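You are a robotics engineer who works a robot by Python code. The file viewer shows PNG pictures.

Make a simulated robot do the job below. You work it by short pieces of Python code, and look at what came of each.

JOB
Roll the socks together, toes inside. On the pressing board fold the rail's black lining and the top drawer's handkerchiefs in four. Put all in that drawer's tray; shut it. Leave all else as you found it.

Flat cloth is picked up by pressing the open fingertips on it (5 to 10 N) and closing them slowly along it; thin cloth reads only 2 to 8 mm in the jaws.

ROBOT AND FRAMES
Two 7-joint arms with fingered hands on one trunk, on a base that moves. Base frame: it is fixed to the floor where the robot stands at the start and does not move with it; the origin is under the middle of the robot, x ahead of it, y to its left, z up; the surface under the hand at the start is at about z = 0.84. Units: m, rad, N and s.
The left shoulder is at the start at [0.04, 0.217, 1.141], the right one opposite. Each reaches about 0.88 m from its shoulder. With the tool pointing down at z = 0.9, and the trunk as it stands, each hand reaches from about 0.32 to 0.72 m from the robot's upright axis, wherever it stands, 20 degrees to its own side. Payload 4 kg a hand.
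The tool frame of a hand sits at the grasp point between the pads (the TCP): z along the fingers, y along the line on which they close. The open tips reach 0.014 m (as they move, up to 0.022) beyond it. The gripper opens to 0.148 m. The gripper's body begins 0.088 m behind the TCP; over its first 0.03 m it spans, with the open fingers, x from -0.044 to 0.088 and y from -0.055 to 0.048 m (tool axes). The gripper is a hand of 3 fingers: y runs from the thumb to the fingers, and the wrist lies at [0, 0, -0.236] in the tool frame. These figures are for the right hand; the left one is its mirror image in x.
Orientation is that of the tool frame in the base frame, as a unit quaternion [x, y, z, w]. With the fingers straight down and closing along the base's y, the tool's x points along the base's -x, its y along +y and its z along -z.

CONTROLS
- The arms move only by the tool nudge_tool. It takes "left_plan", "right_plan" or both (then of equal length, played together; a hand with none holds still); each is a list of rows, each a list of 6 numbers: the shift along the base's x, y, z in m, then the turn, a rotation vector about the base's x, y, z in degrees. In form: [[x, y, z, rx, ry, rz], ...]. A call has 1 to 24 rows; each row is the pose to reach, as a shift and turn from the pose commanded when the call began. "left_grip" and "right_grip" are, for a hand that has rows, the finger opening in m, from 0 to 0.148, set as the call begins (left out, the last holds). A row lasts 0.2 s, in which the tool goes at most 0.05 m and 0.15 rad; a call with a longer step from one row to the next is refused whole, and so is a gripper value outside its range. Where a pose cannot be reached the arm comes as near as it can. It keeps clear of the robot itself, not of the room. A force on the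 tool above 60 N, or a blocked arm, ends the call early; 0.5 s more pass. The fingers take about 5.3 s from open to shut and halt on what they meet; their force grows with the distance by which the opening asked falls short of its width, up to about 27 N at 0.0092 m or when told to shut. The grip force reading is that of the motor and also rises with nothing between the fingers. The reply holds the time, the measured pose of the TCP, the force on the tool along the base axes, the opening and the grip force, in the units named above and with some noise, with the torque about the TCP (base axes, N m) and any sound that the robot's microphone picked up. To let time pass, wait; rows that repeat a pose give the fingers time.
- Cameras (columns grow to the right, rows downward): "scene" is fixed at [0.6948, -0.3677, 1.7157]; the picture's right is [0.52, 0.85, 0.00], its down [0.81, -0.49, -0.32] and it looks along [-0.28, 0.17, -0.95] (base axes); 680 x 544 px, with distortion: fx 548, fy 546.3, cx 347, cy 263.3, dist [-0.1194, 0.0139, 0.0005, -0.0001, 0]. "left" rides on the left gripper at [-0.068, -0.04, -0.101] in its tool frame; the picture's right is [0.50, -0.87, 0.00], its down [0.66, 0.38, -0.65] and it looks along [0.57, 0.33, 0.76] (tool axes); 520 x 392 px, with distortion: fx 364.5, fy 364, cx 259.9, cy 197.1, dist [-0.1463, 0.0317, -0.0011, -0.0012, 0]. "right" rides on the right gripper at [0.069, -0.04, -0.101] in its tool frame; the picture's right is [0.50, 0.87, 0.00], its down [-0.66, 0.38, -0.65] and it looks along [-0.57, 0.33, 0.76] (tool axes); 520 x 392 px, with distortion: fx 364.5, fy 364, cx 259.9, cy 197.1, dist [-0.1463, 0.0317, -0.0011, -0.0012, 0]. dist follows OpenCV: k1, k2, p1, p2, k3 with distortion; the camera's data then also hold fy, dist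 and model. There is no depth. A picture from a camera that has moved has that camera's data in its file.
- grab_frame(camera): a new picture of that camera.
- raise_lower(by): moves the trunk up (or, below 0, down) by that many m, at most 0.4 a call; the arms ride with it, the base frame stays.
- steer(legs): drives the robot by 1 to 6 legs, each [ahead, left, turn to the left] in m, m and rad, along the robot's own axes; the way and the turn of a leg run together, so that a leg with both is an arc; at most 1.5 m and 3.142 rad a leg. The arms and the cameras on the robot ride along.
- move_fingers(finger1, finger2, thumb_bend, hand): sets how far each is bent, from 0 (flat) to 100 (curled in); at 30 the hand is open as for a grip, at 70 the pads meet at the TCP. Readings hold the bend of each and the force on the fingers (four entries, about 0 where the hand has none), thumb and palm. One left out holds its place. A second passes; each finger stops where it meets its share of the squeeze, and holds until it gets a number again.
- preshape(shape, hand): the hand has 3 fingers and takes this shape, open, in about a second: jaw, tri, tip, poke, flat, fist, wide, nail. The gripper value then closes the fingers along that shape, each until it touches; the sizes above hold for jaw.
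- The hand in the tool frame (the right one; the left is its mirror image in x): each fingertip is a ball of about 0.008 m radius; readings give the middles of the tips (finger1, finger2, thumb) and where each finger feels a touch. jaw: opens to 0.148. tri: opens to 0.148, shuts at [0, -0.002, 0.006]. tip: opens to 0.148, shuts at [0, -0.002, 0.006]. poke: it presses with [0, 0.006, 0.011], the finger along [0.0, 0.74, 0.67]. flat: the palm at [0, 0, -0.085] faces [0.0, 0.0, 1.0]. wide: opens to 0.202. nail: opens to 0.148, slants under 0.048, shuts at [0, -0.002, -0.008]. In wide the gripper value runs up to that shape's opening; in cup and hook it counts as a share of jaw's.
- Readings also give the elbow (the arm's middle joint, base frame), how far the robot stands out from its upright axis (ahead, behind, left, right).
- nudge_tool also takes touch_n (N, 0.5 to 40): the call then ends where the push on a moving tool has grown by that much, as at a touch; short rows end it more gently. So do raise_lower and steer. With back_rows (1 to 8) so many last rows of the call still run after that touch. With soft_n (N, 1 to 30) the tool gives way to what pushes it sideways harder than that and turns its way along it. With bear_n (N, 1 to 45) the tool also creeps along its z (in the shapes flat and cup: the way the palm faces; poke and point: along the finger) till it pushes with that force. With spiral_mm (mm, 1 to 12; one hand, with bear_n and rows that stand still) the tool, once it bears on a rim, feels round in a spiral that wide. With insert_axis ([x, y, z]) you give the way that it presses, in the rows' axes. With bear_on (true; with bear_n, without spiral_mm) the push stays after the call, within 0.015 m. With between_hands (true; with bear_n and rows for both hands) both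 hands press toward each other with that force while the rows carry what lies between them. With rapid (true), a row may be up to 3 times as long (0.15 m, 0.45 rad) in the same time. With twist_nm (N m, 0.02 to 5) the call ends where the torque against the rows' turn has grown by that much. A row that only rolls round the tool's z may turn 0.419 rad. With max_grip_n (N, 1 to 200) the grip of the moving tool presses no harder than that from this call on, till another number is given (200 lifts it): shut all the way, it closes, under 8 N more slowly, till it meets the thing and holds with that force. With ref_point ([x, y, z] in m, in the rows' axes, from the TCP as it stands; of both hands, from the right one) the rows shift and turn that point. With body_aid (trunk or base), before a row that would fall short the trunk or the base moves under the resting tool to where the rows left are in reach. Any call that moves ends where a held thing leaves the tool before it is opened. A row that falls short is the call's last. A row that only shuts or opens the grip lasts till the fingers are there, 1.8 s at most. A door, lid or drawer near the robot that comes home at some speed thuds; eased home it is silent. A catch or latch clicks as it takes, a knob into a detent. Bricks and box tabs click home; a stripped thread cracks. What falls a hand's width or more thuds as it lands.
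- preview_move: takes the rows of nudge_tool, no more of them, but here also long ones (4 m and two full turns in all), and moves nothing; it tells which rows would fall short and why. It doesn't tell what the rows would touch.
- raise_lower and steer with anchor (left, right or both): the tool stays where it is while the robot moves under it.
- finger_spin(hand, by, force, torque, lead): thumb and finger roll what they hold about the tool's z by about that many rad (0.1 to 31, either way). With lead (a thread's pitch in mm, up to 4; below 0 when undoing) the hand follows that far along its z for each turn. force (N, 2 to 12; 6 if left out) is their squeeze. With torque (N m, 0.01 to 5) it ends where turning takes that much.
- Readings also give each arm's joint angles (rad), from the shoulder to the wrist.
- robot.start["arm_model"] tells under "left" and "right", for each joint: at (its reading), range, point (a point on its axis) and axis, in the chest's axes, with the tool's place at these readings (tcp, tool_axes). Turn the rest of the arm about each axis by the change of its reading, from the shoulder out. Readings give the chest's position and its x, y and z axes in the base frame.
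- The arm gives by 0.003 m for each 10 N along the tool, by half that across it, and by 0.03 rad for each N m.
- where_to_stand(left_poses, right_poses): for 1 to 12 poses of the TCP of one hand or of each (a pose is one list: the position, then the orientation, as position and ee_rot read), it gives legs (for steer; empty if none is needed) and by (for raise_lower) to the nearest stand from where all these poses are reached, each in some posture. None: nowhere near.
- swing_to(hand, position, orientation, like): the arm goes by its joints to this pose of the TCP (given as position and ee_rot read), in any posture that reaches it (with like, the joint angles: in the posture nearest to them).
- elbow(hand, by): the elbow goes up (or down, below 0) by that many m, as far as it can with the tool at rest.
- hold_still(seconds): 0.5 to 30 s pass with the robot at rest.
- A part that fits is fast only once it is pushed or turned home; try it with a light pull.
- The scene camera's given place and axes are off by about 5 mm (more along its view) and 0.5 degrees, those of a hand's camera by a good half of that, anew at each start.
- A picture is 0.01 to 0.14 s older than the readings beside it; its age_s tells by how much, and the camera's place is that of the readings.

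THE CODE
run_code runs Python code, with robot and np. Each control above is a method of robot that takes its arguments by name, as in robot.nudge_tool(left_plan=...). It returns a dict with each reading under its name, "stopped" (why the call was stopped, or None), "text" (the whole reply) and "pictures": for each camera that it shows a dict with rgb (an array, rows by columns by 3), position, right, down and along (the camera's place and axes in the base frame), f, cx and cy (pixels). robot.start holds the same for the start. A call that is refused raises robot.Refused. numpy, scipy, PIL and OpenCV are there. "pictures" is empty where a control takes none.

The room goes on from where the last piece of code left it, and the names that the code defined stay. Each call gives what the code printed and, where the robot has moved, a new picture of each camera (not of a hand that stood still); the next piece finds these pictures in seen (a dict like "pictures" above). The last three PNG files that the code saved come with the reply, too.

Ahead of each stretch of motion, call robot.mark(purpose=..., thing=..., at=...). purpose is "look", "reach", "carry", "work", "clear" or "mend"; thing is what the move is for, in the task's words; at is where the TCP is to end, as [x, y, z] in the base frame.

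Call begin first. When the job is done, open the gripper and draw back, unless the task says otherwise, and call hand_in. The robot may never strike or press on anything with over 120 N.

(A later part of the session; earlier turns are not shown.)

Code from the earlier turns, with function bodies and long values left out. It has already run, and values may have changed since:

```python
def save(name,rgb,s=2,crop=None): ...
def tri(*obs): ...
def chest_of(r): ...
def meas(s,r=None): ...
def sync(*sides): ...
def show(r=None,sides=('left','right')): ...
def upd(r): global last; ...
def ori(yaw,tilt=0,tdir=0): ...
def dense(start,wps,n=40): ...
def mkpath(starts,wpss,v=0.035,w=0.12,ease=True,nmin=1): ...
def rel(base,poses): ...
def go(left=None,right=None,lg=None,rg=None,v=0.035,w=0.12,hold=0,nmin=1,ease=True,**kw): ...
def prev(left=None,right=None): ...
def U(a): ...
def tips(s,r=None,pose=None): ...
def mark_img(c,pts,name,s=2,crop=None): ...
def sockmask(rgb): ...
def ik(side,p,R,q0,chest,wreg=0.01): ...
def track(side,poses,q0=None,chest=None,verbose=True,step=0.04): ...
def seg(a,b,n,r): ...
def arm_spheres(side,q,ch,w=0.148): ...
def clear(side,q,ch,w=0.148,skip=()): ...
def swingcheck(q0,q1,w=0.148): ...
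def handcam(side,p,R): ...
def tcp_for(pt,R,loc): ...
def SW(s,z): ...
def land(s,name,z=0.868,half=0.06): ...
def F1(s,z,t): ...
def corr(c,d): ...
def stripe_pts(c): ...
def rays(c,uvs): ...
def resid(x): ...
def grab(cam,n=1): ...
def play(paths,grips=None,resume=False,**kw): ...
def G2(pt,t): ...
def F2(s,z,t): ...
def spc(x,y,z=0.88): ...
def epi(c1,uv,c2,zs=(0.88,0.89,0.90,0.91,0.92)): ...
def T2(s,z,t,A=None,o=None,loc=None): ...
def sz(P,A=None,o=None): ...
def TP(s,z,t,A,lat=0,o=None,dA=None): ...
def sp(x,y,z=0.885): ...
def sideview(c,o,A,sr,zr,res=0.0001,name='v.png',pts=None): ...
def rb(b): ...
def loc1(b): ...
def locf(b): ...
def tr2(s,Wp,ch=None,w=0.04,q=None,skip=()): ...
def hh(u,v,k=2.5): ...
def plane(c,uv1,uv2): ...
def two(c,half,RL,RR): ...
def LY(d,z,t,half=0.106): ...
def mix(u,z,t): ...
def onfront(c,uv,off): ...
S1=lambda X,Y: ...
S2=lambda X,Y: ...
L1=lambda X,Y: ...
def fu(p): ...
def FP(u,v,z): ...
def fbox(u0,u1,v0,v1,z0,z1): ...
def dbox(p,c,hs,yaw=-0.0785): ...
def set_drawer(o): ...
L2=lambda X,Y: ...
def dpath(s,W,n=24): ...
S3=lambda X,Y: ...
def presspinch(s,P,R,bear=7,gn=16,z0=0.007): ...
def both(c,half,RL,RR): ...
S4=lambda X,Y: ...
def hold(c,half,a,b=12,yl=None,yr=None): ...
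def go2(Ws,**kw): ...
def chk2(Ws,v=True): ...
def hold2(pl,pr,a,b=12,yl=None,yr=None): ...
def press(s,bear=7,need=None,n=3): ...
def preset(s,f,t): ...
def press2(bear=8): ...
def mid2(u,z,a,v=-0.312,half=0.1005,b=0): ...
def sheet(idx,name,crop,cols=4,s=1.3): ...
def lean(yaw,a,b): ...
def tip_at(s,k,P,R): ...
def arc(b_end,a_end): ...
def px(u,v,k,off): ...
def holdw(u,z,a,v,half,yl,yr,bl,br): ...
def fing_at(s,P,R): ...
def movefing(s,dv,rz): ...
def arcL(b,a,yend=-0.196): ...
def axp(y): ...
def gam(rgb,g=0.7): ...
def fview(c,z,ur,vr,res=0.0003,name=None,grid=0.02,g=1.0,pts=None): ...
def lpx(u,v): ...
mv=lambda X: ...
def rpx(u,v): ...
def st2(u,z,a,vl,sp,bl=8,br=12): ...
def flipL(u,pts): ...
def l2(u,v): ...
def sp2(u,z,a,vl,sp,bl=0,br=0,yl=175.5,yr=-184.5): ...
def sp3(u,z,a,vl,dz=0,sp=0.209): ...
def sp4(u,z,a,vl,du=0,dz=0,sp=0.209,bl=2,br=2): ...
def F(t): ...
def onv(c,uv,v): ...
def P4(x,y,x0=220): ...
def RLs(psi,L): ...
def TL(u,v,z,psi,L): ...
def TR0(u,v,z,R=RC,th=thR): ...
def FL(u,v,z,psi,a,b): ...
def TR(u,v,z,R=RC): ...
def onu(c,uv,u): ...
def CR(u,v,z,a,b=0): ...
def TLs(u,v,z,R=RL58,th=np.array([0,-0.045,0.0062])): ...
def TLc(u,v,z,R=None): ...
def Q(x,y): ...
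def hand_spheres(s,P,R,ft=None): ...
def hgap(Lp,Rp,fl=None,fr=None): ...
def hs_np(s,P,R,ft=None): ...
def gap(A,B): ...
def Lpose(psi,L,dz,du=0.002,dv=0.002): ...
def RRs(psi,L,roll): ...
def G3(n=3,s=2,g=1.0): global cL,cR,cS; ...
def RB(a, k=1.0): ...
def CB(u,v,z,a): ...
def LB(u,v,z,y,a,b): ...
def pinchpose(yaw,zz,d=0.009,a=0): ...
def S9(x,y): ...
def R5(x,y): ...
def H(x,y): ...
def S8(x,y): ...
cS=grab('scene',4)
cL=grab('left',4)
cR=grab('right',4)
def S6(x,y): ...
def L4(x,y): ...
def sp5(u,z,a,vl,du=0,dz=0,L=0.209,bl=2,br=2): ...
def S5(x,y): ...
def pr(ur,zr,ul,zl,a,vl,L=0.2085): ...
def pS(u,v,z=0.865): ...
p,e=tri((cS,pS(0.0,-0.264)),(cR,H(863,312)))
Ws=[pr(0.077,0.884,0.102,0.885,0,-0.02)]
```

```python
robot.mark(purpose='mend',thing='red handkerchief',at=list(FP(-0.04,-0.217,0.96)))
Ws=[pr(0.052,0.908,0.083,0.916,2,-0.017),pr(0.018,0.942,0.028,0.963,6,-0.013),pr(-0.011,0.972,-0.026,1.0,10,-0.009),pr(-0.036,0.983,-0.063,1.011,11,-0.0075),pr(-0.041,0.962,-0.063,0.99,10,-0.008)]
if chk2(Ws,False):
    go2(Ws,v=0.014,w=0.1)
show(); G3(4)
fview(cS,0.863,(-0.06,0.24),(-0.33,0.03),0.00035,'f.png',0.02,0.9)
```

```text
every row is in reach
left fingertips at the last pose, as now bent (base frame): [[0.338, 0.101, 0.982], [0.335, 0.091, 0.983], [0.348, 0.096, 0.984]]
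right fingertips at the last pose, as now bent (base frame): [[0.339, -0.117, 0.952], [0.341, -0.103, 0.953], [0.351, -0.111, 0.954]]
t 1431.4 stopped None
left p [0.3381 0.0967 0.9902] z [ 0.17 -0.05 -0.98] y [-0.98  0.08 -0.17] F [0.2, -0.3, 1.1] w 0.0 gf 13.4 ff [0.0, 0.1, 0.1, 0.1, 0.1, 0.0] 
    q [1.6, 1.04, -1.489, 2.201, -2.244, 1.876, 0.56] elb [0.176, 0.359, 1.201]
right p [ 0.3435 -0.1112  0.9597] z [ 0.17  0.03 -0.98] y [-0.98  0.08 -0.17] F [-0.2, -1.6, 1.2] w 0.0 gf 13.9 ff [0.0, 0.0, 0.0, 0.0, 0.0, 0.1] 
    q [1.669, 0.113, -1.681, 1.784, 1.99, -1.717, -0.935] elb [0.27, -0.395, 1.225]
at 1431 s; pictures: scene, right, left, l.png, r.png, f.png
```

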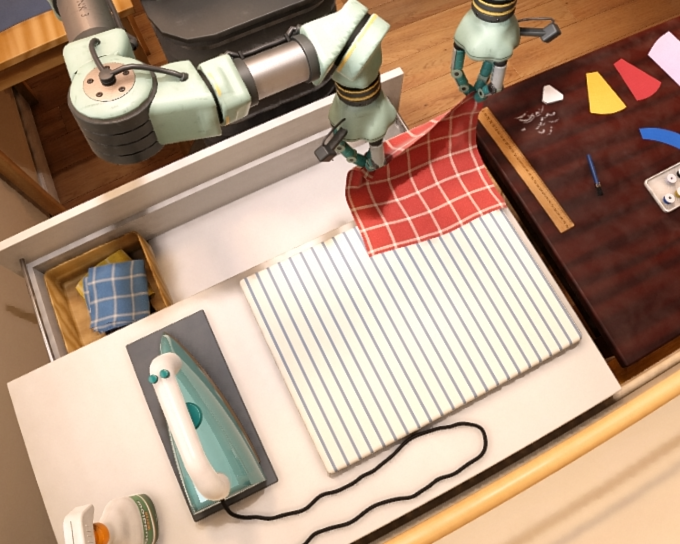

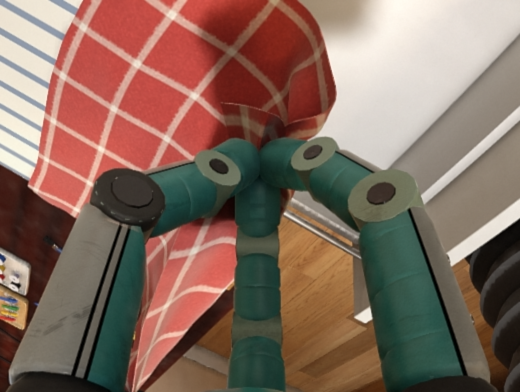

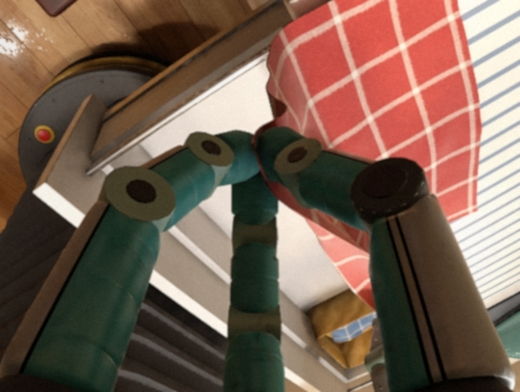

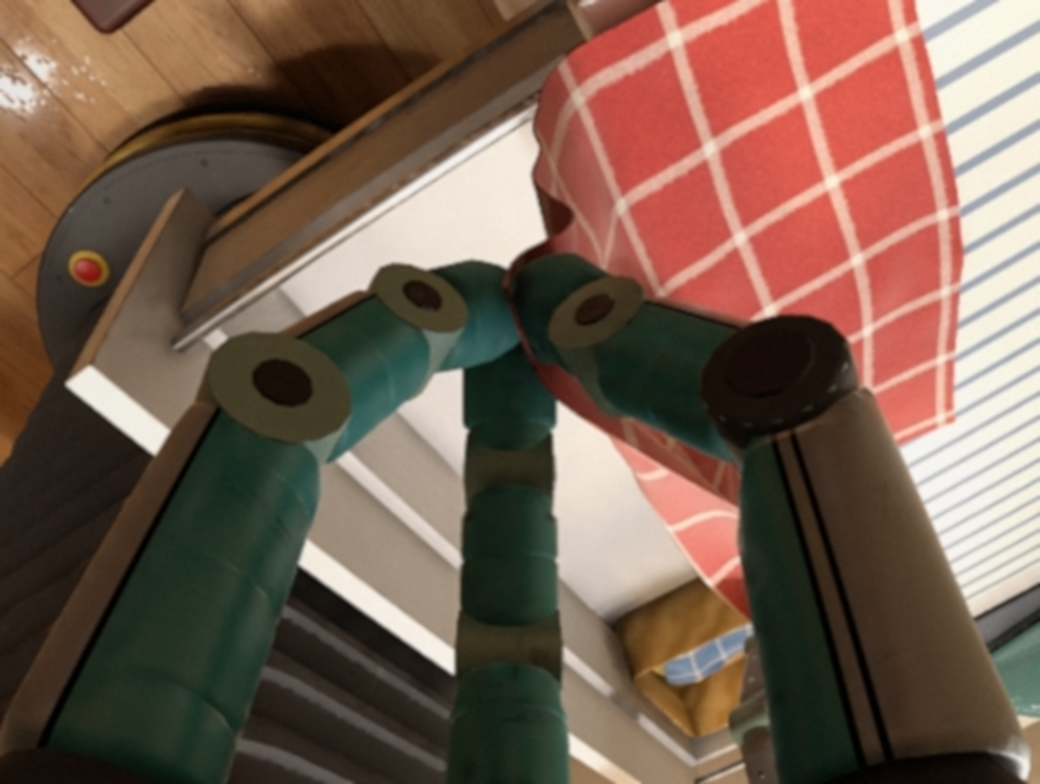

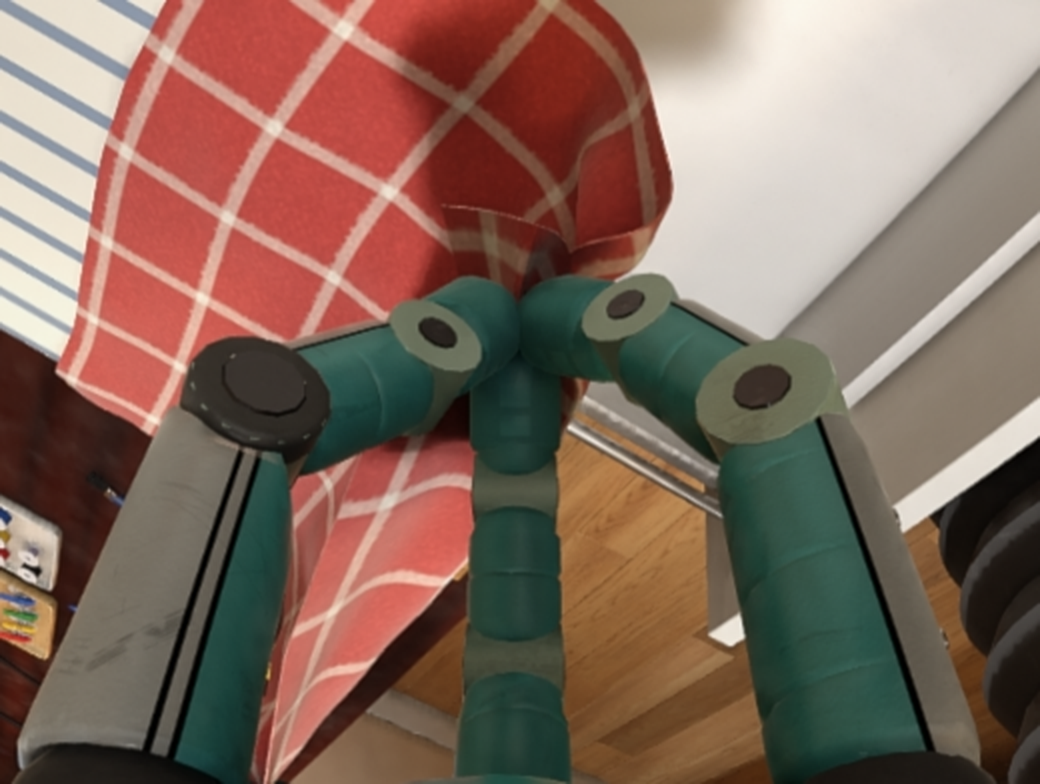

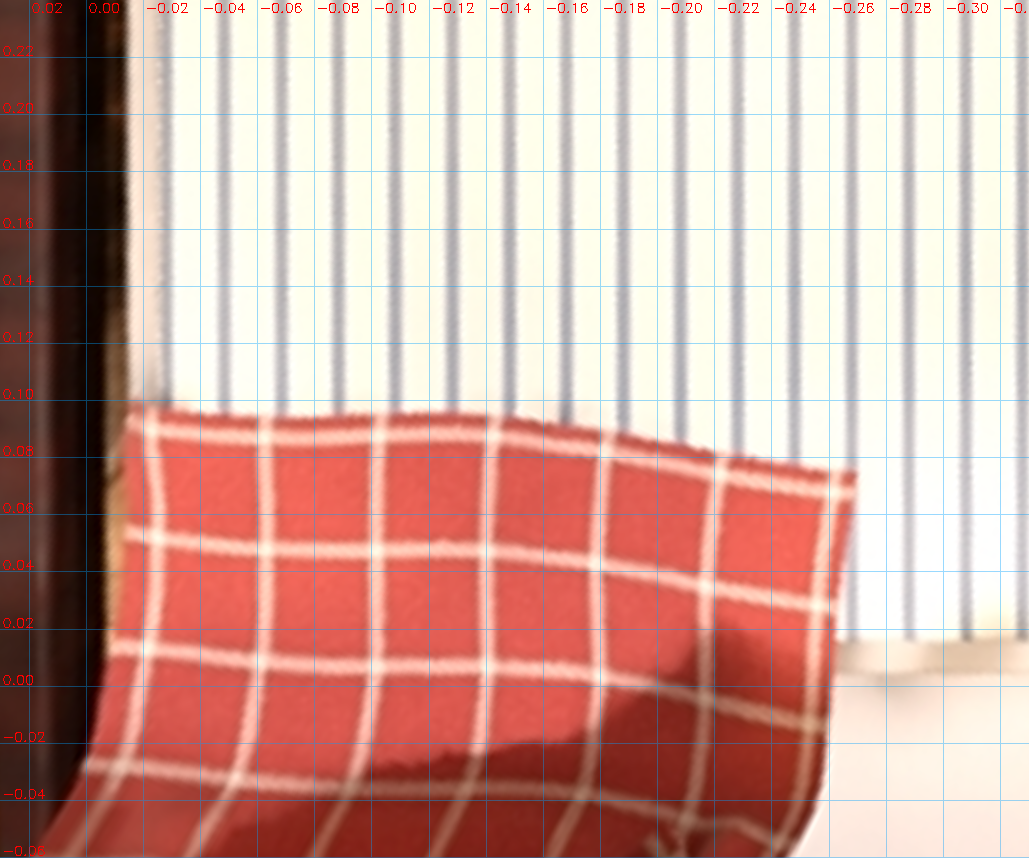

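```python
Ws=[pr(-0.032,0.946,-0.04,0.977,9,-0.010),pr(-0.006,0.937,0.0,0.962,6,-0.012),pr(0.02,0.921,0.04,0.94,4,-0.015),pr(0.039,0.90,0.073,0.912,1,-0.018),pr(0.048,0.884,0.087,0.887,0,-0.021)]
if chk2(Ws,False):
    robot.mark(purpose='work',thing='red handkerchief',at=list(FP(0.048,-0.225,0.883)))
    go2(Ws,v=0.013,w=0.1)
show(); G3(4)
fview(cS,0.865,(-0.06,0.24),(-0.33,0.03),0.00035,'f.png',0.02,0.9)
```

```text
every row is in reach
left fingertips at the last pose, as now bent (base frame): [[0.484, 0.076, 0.879], [0.482, 0.066, 0.881], [0.496, 0.071, 0.879]]
right fingertips at the last pose, as now bent (base frame): [[0.426, -0.136, 0.875], [0.427, -0.122, 0.876], [0.438, -0.13, 0.875]]
t 1434.9 stopped None
left p [0.4867 0.0719 0.8877] z [-0.   -0.03 -1.  ] y [-1.    0.08  0.  ] F [-0.2, 0.0, 1.6] w 0.0 gf 14.1 ff [0.0, 0.0, 0.0, 0.0, 0.0, 0.0] 
    q [1.456, 0.654, -1.58, 1.346, -2.159, 1.742, 0.154] elb [0.263, 0.251, 1.157]
right p [ 0.4312 -0.1301  0.8817] z [ 0.01  0.04 -1.  ] y [-1.    0.08 -0.01] F [-0.3, -0.4, 1.6] w 0.0 gf 14.4 ff [0.0, 0.1, 0.0, 0.0, 0.0, 0.0] 
    q [1.456, 0.054, -1.618, 1.223, 2.018, -1.728, -1.436] elb [0.27, -0.373, 1.149]
at 1435 s; pictures: scene, right, left, l.png, r.png, f.png
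```

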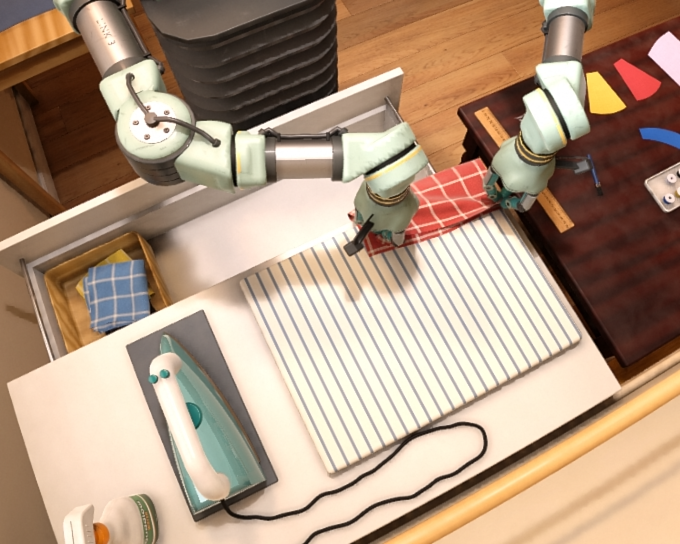

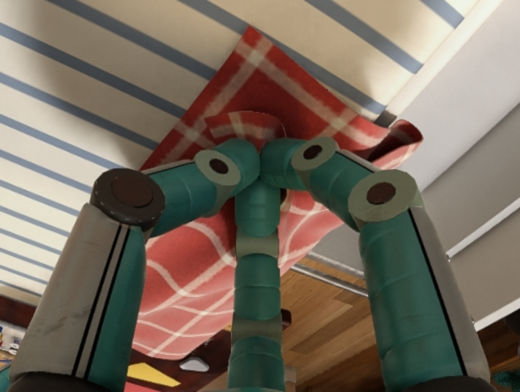

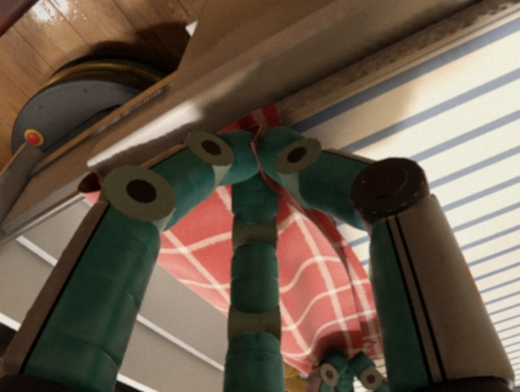

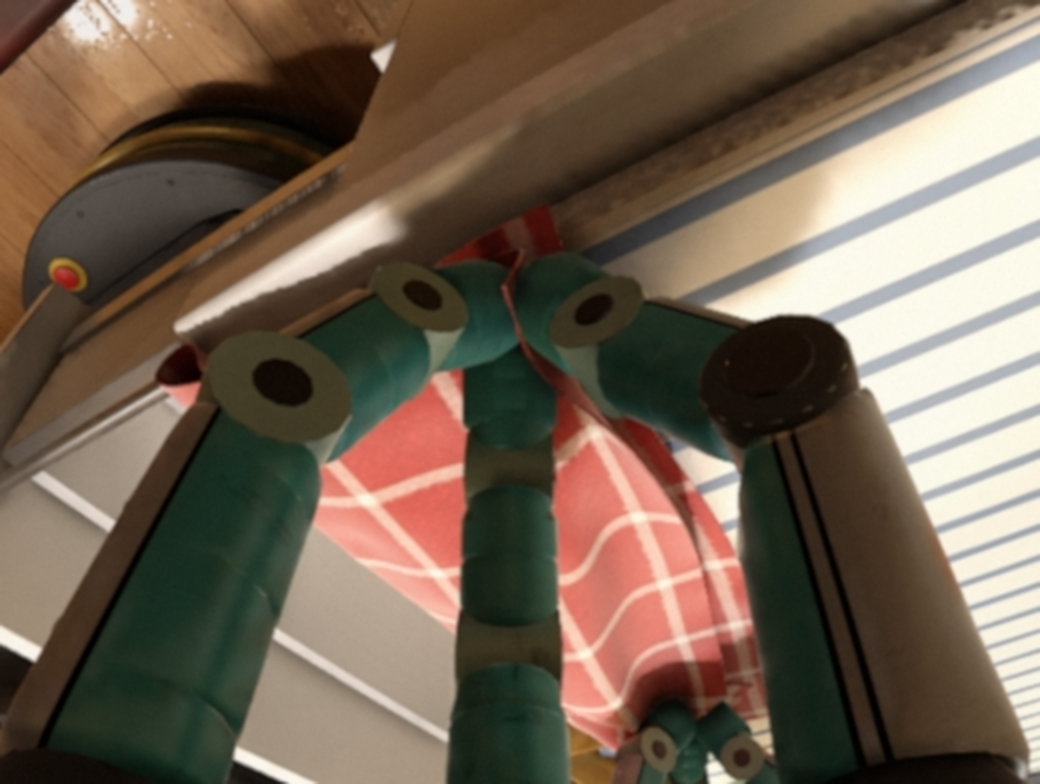

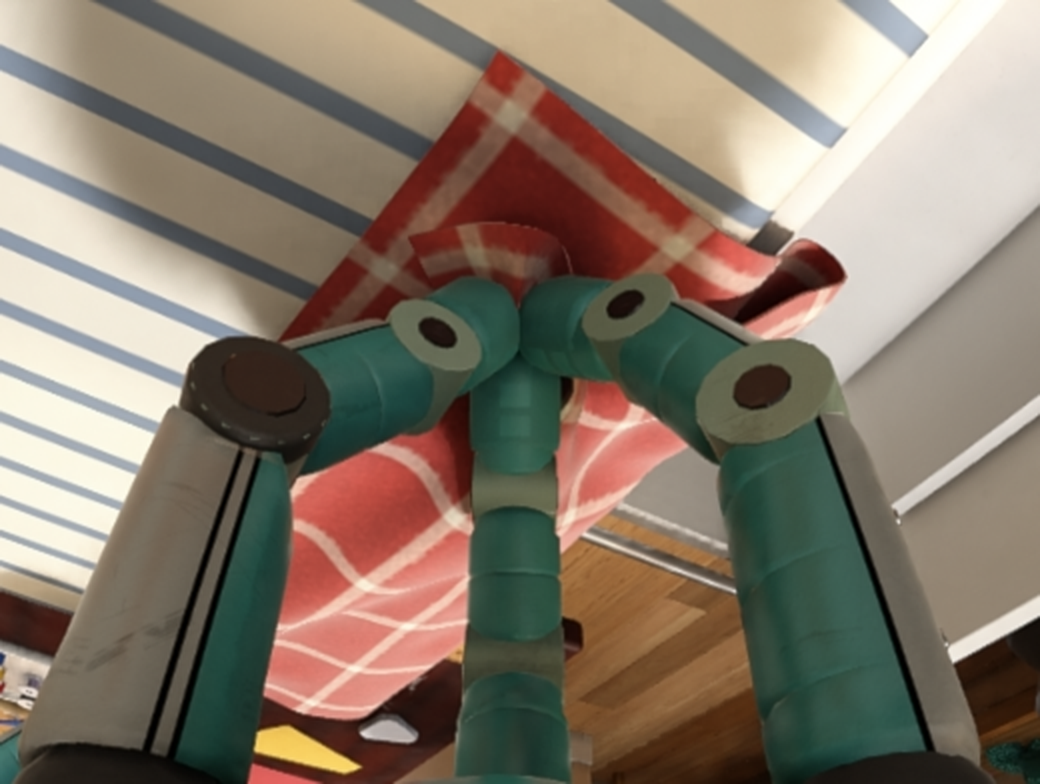

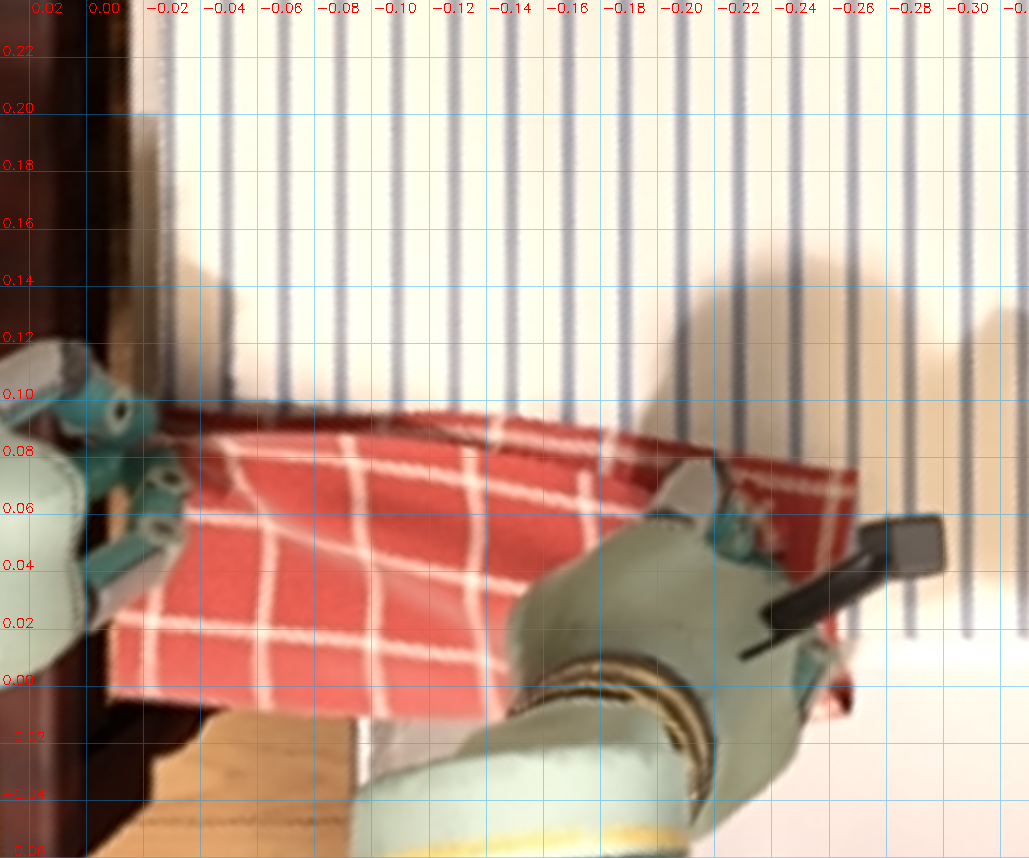

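```python
Ws=[pr(0.056,0.883,0.094,0.884,0,-0.021)]
if chk2(Ws,False):
    go2(Ws,v=0.005,w=0.1)
show(); G3(4)
fview(cS,0.865,(-0.06,0.24),(-0.33,0.03),0.00035,'f.png',0.02,0.9)
```

```text
every row is in reach
left fingertips at the last pose, as now bent (base frame): [[0.492, 0.076, 0.876], [0.489, 0.066, 0.878], [0.503, 0.071, 0.876]]
right fingertips at the last pose, as now bent (base frame): [[0.434, -0.137, 0.874], [0.435, -0.123, 0.875], [0.446, -0.131, 0.874]]
t 1436.0 stopped None
left p [0.494  0.0714 0.8843] z [-0.   -0.03 -1.  ] y [-1.    0.08 -0.  ] F [-0.6, -1.3, 0.6] w 0.0 gf 14.6 ff [0.0, 0.0, 0.0, 0.1, 0.0, 0.0] 
    q [1.45, 0.634, -1.58, 1.299, -2.154, 1.733, 0.133] elb [0.266, 0.244, 1.155]
right p [ 0.4391 -0.1306  0.8809] z [ 0.    0.04 -1.  ] y [-1.    0.08 -0.  ] F [-2.0, -1.7, 2.1] w 0.0 gf 13.6 ff [0.1, 0.0, 0.0, 0.0, 0.0, 0.1] 
    q [1.45, 0.038, -1.611, 1.169, 2.021, -1.735, -1.471] elb [0.27, -0.367, 1.147]
at 1436 s; pictures: scene, right, left, l.png, r.png, f.png
```

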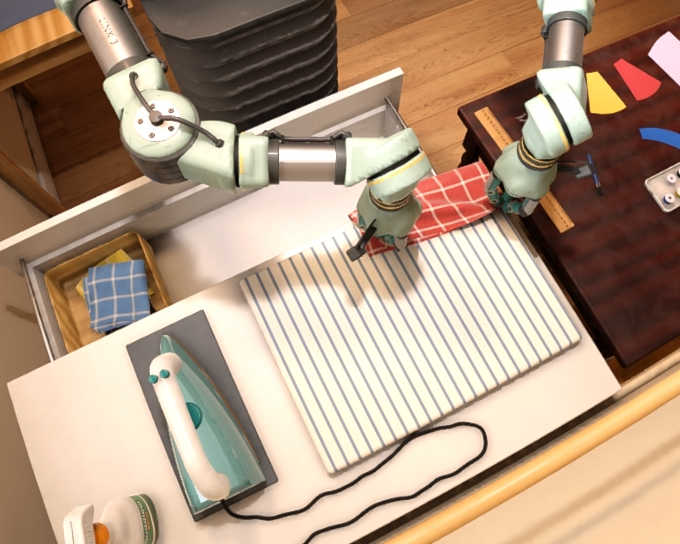

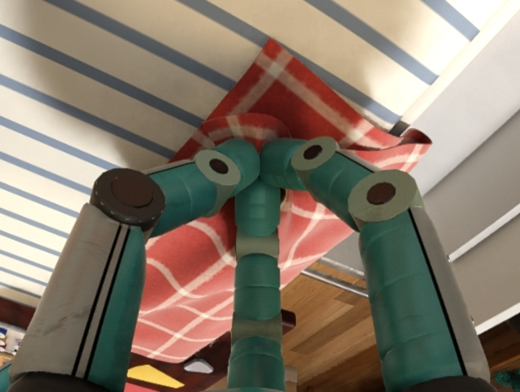

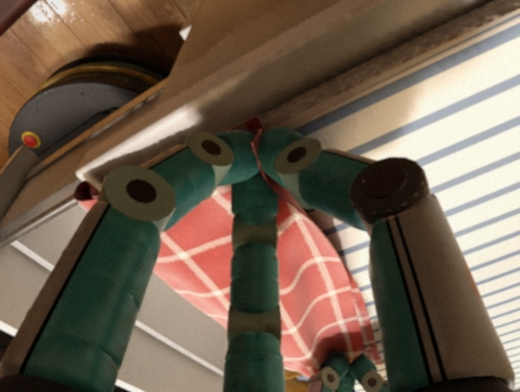

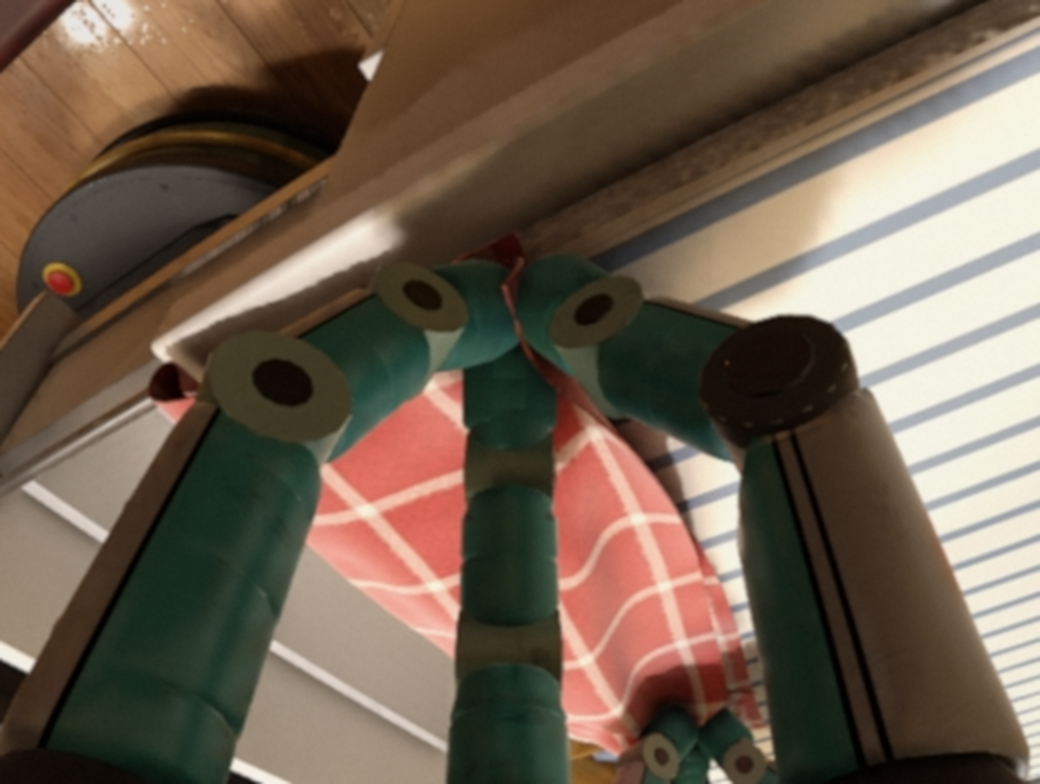

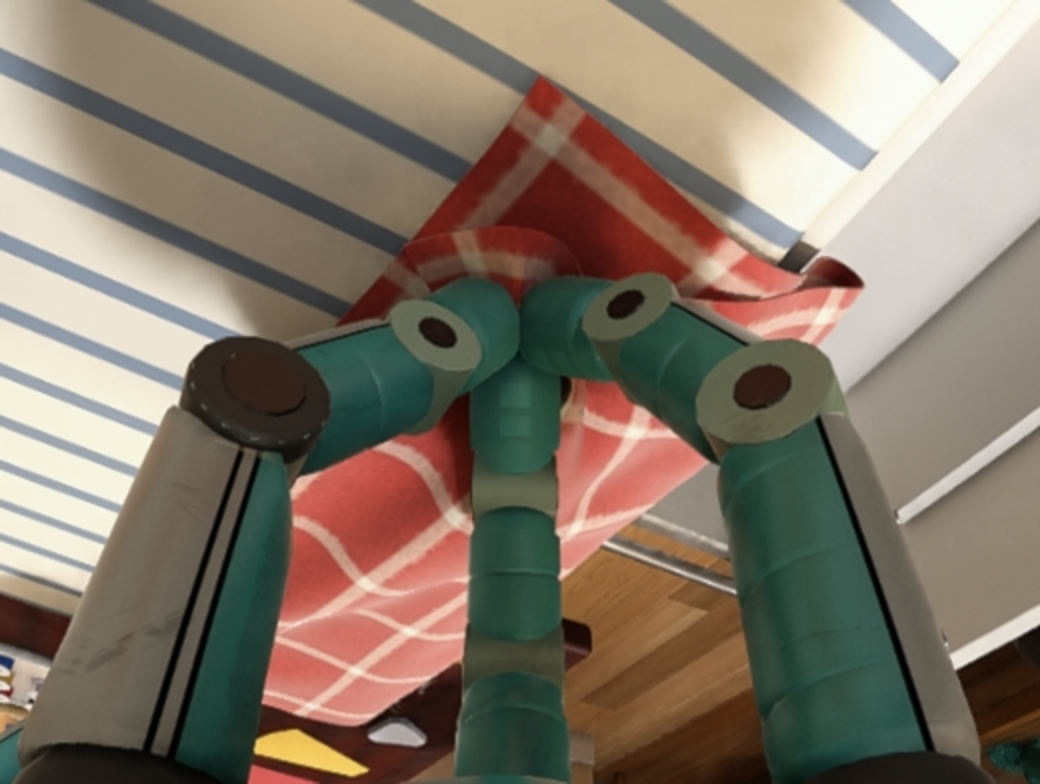

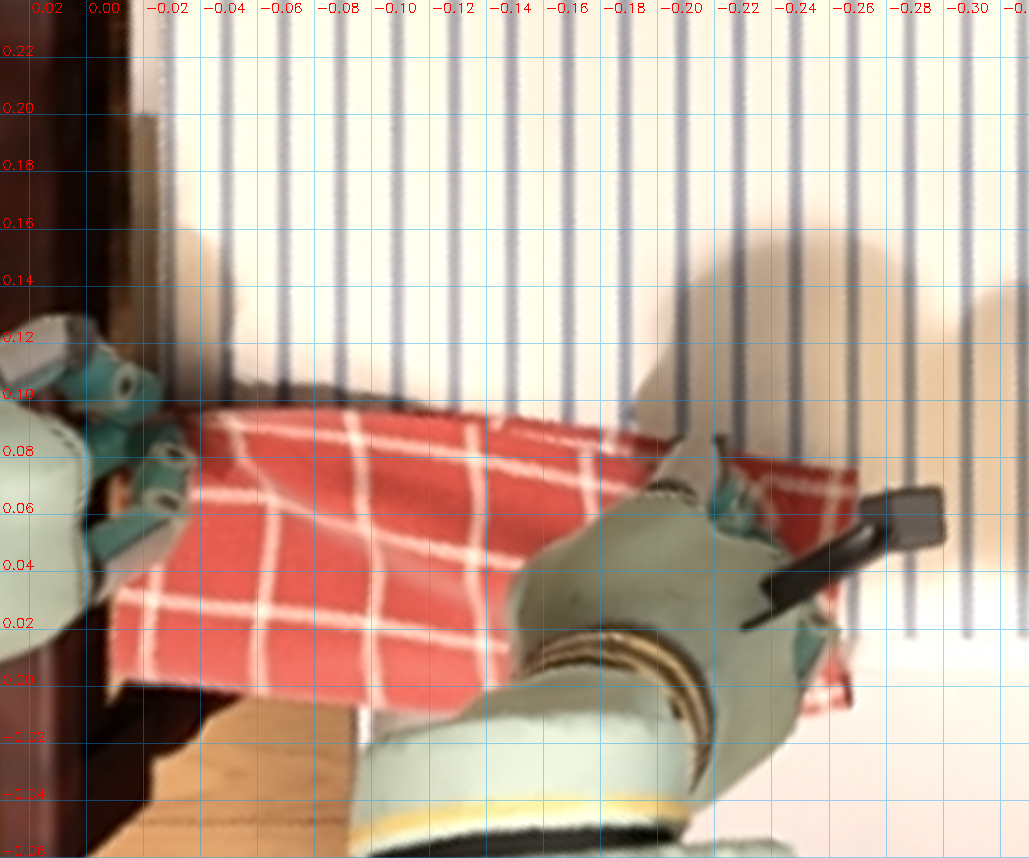

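```python
robot.mark(purpose='mend',thing='red handkerchief',at=list(FP(-0.01,-0.213,0.99)))
v2=-0.007
Ws=[pr(0.046,0.912,0.08,0.92,3,-0.018),pr(0.04,0.965,0.05,0.99,9,-0.013),sp5(0.062,1.025,16,-0.009,-0.004,0.034),sp5(0.098,1.068,20,v2,-0.002,0.036),sp5(0.118,1.083,22,v2,0,0.036)]
Ws2=[sp5(0.12,1.064,22,v2,0,0.036),sp5(0.086,1.047,20,v2,-0.004,0.035),sp5(0.038,1.025,16,v2,-0.011,0.033),sp5(-0.008,0.999,12,v2,-0.017,0.028)]
if chk2(Ws+Ws2,False):
    go2(Ws,v=0.018,w=0.1,hold=4)
    go2(Ws2,v=0.014,w=0.1)
show(); G3(4)
fview(cS,0.863,(-0.06,0.24),(-0.33,0.03),0.00035,'f.png',0.02,0.9)
```

```text
every row is in reach
left fingertips at the last pose, as now bent (base frame): [[0.376, 0.099, 1.019], [0.373, 0.089, 1.02], [0.387, 0.094, 1.021]]
right fingertips at the last pose, as now bent (base frame): [[0.372, -0.12, 0.989], [0.373, -0.106, 0.99], [0.385, -0.114, 0.991]]
t 1444.2 stopped None
left p [0.3759 0.095  1.027 ] z [ 0.2  -0.05 -0.98] y [-0.98  0.07 -0.21] F [0.6, -1.4, 0.1] w 0.0 gf 14.3 ff [0.1, 0.0, 0.1, 0.1, 0.0, 0.0] 
    q [1.688, 0.988, -1.492, 2.07, -2.218, 1.908, 0.471] elb [0.189, 0.347, 1.222]
right p [ 0.3765 -0.1137  0.9965] z [ 0.21  0.02 -0.98] y [-0.97  0.09 -0.21] F [0.6, -0.9, 1.5] w 0.0 gf 14.2 ff [0.1, 0.1, 0.0, 0.0, 0.0, 0.0] 
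    q [1.73, 0.113, -1.656, 1.688, 2.039, -1.737, -1.019] elb [0.267, -0.394, 1.249]
at 1444 s; pictures: scene, right, left, l.png, r.png, f.png
```

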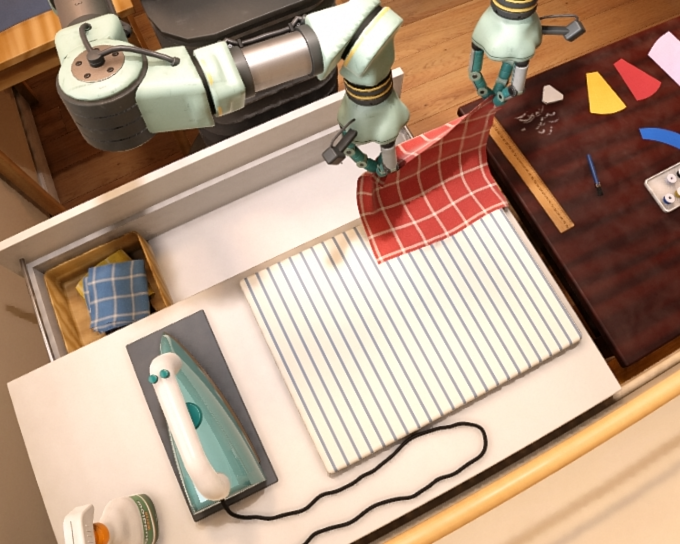

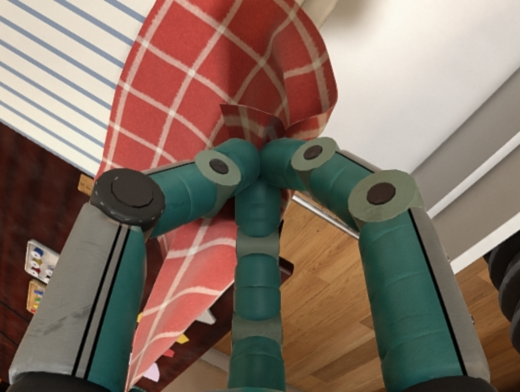

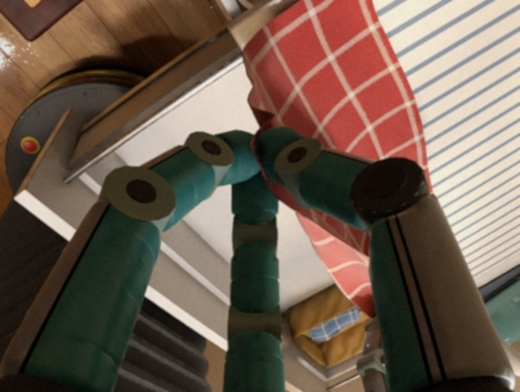

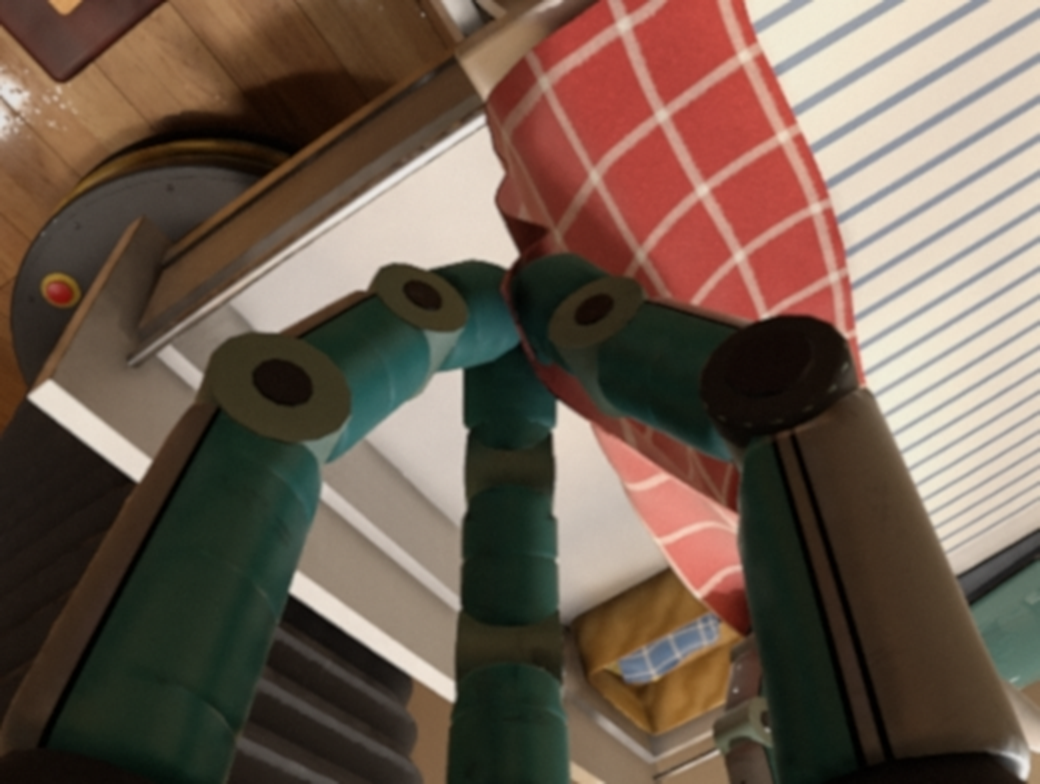

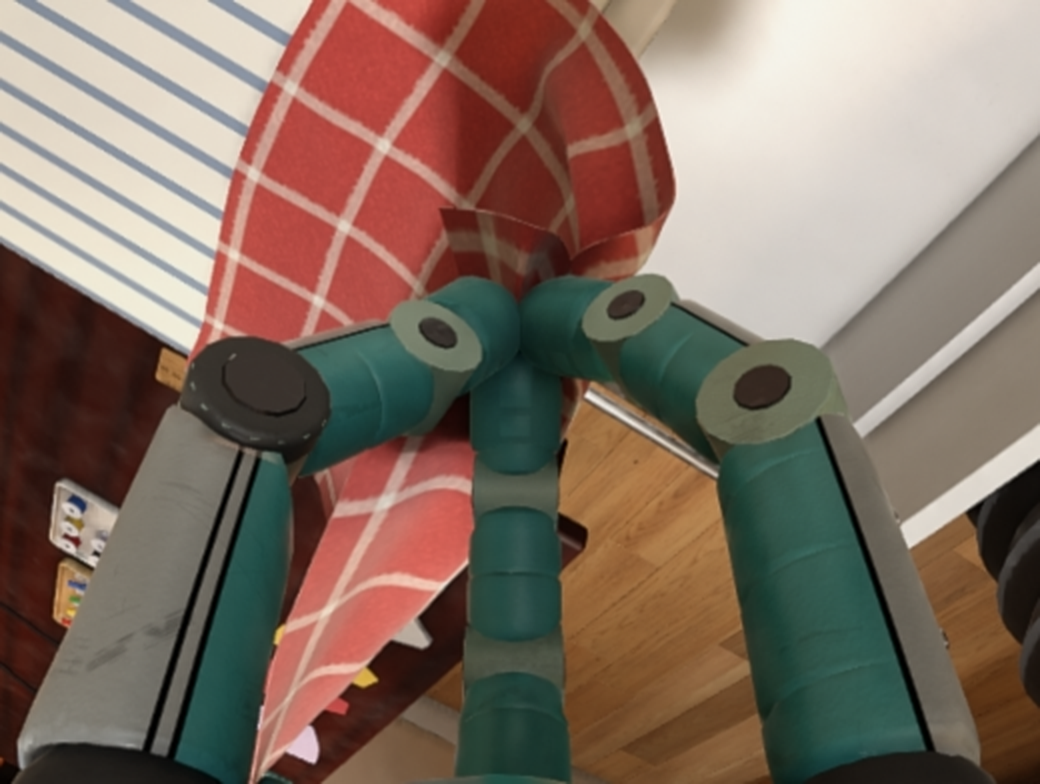

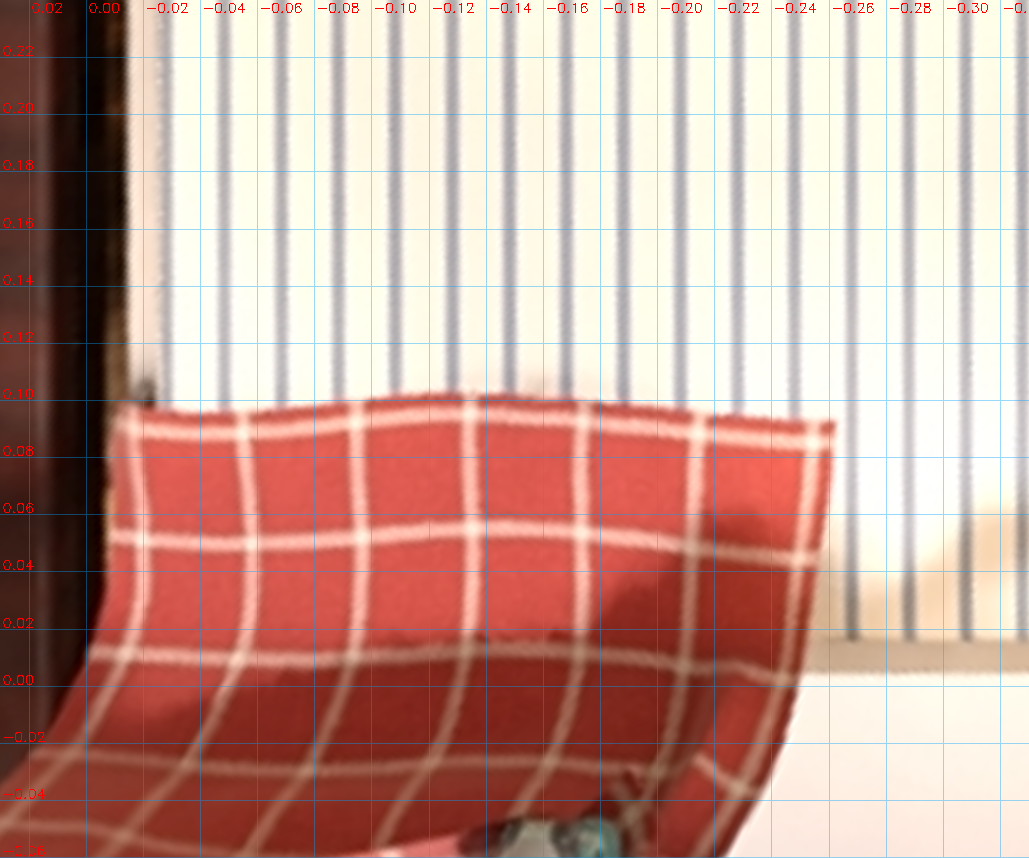

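```python
Ws=[pr(-0.018,0.972,-0.034,0.999,10,-0.008),pr(-0.016,0.948,-0.022,0.974,8,-0.010),pr(0.007,0.934,0.015,0.957,6,-0.013),pr(0.033,0.916,0.052,0.933,3,-0.015),pr(0.048,0.898,0.075,0.909,1,-0.017),pr(0.055,0.885,0.088,0.888,0,-0.018)]
if chk2(Ws,False):
    robot.mark(purpose='work',thing='red handkerchief',at=list(FP(0.055,-0.224,0.884)))
    go2(Ws,v=0.013,w=0.1)
show(); G3(4)
fview(cS,0.865,(-0.06,0.24),(-0.33,0.03),0.00035,'f.png',0.02,0.9)
```

```text
every row is in reach
left fingertips at the last pose, as now bent (base frame): [[0.486, 0.079, 0.88], [0.483, 0.069, 0.882], [0.497, 0.074, 0.88]]
right fingertips at the last pose, as now bent (base frame): [[0.433, -0.135, 0.876], [0.434, -0.121, 0.877], [0.445, -0.129, 0.876]]
t 1448.5 stopped None
left p [0.4883 0.0746 0.8877] z [-0.   -0.03 -1.  ] y [-1.    0.08  0.  ] F [0.0, 0.2, 1.5] w 0.0 gf 14.0 ff [0.0, 0.0, 0.1, 0.0, 0.1, 0.1] 
    q [1.459, 0.651, -1.588, 1.33, -2.15, 1.738, 0.147] elb [0.263, 0.25, 1.158]
right p [ 0.4385 -0.1283  0.8827] z [-0.    0.04 -1.  ] y [-1.    0.08  0.  ] F [-0.3, -1.6, 0.4] w 0.0 gf 13.9 ff [0.1, 0.1, 0.0, 0.0, 0.0, 0.0] 
    q [1.459, 0.03, -1.623, 1.162, 2.035, -1.73, -1.471] elb [0.271, -0.364, 1.151]
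at 1449 s; pictures: scene, right, left, l.png, r.png, f.png
```

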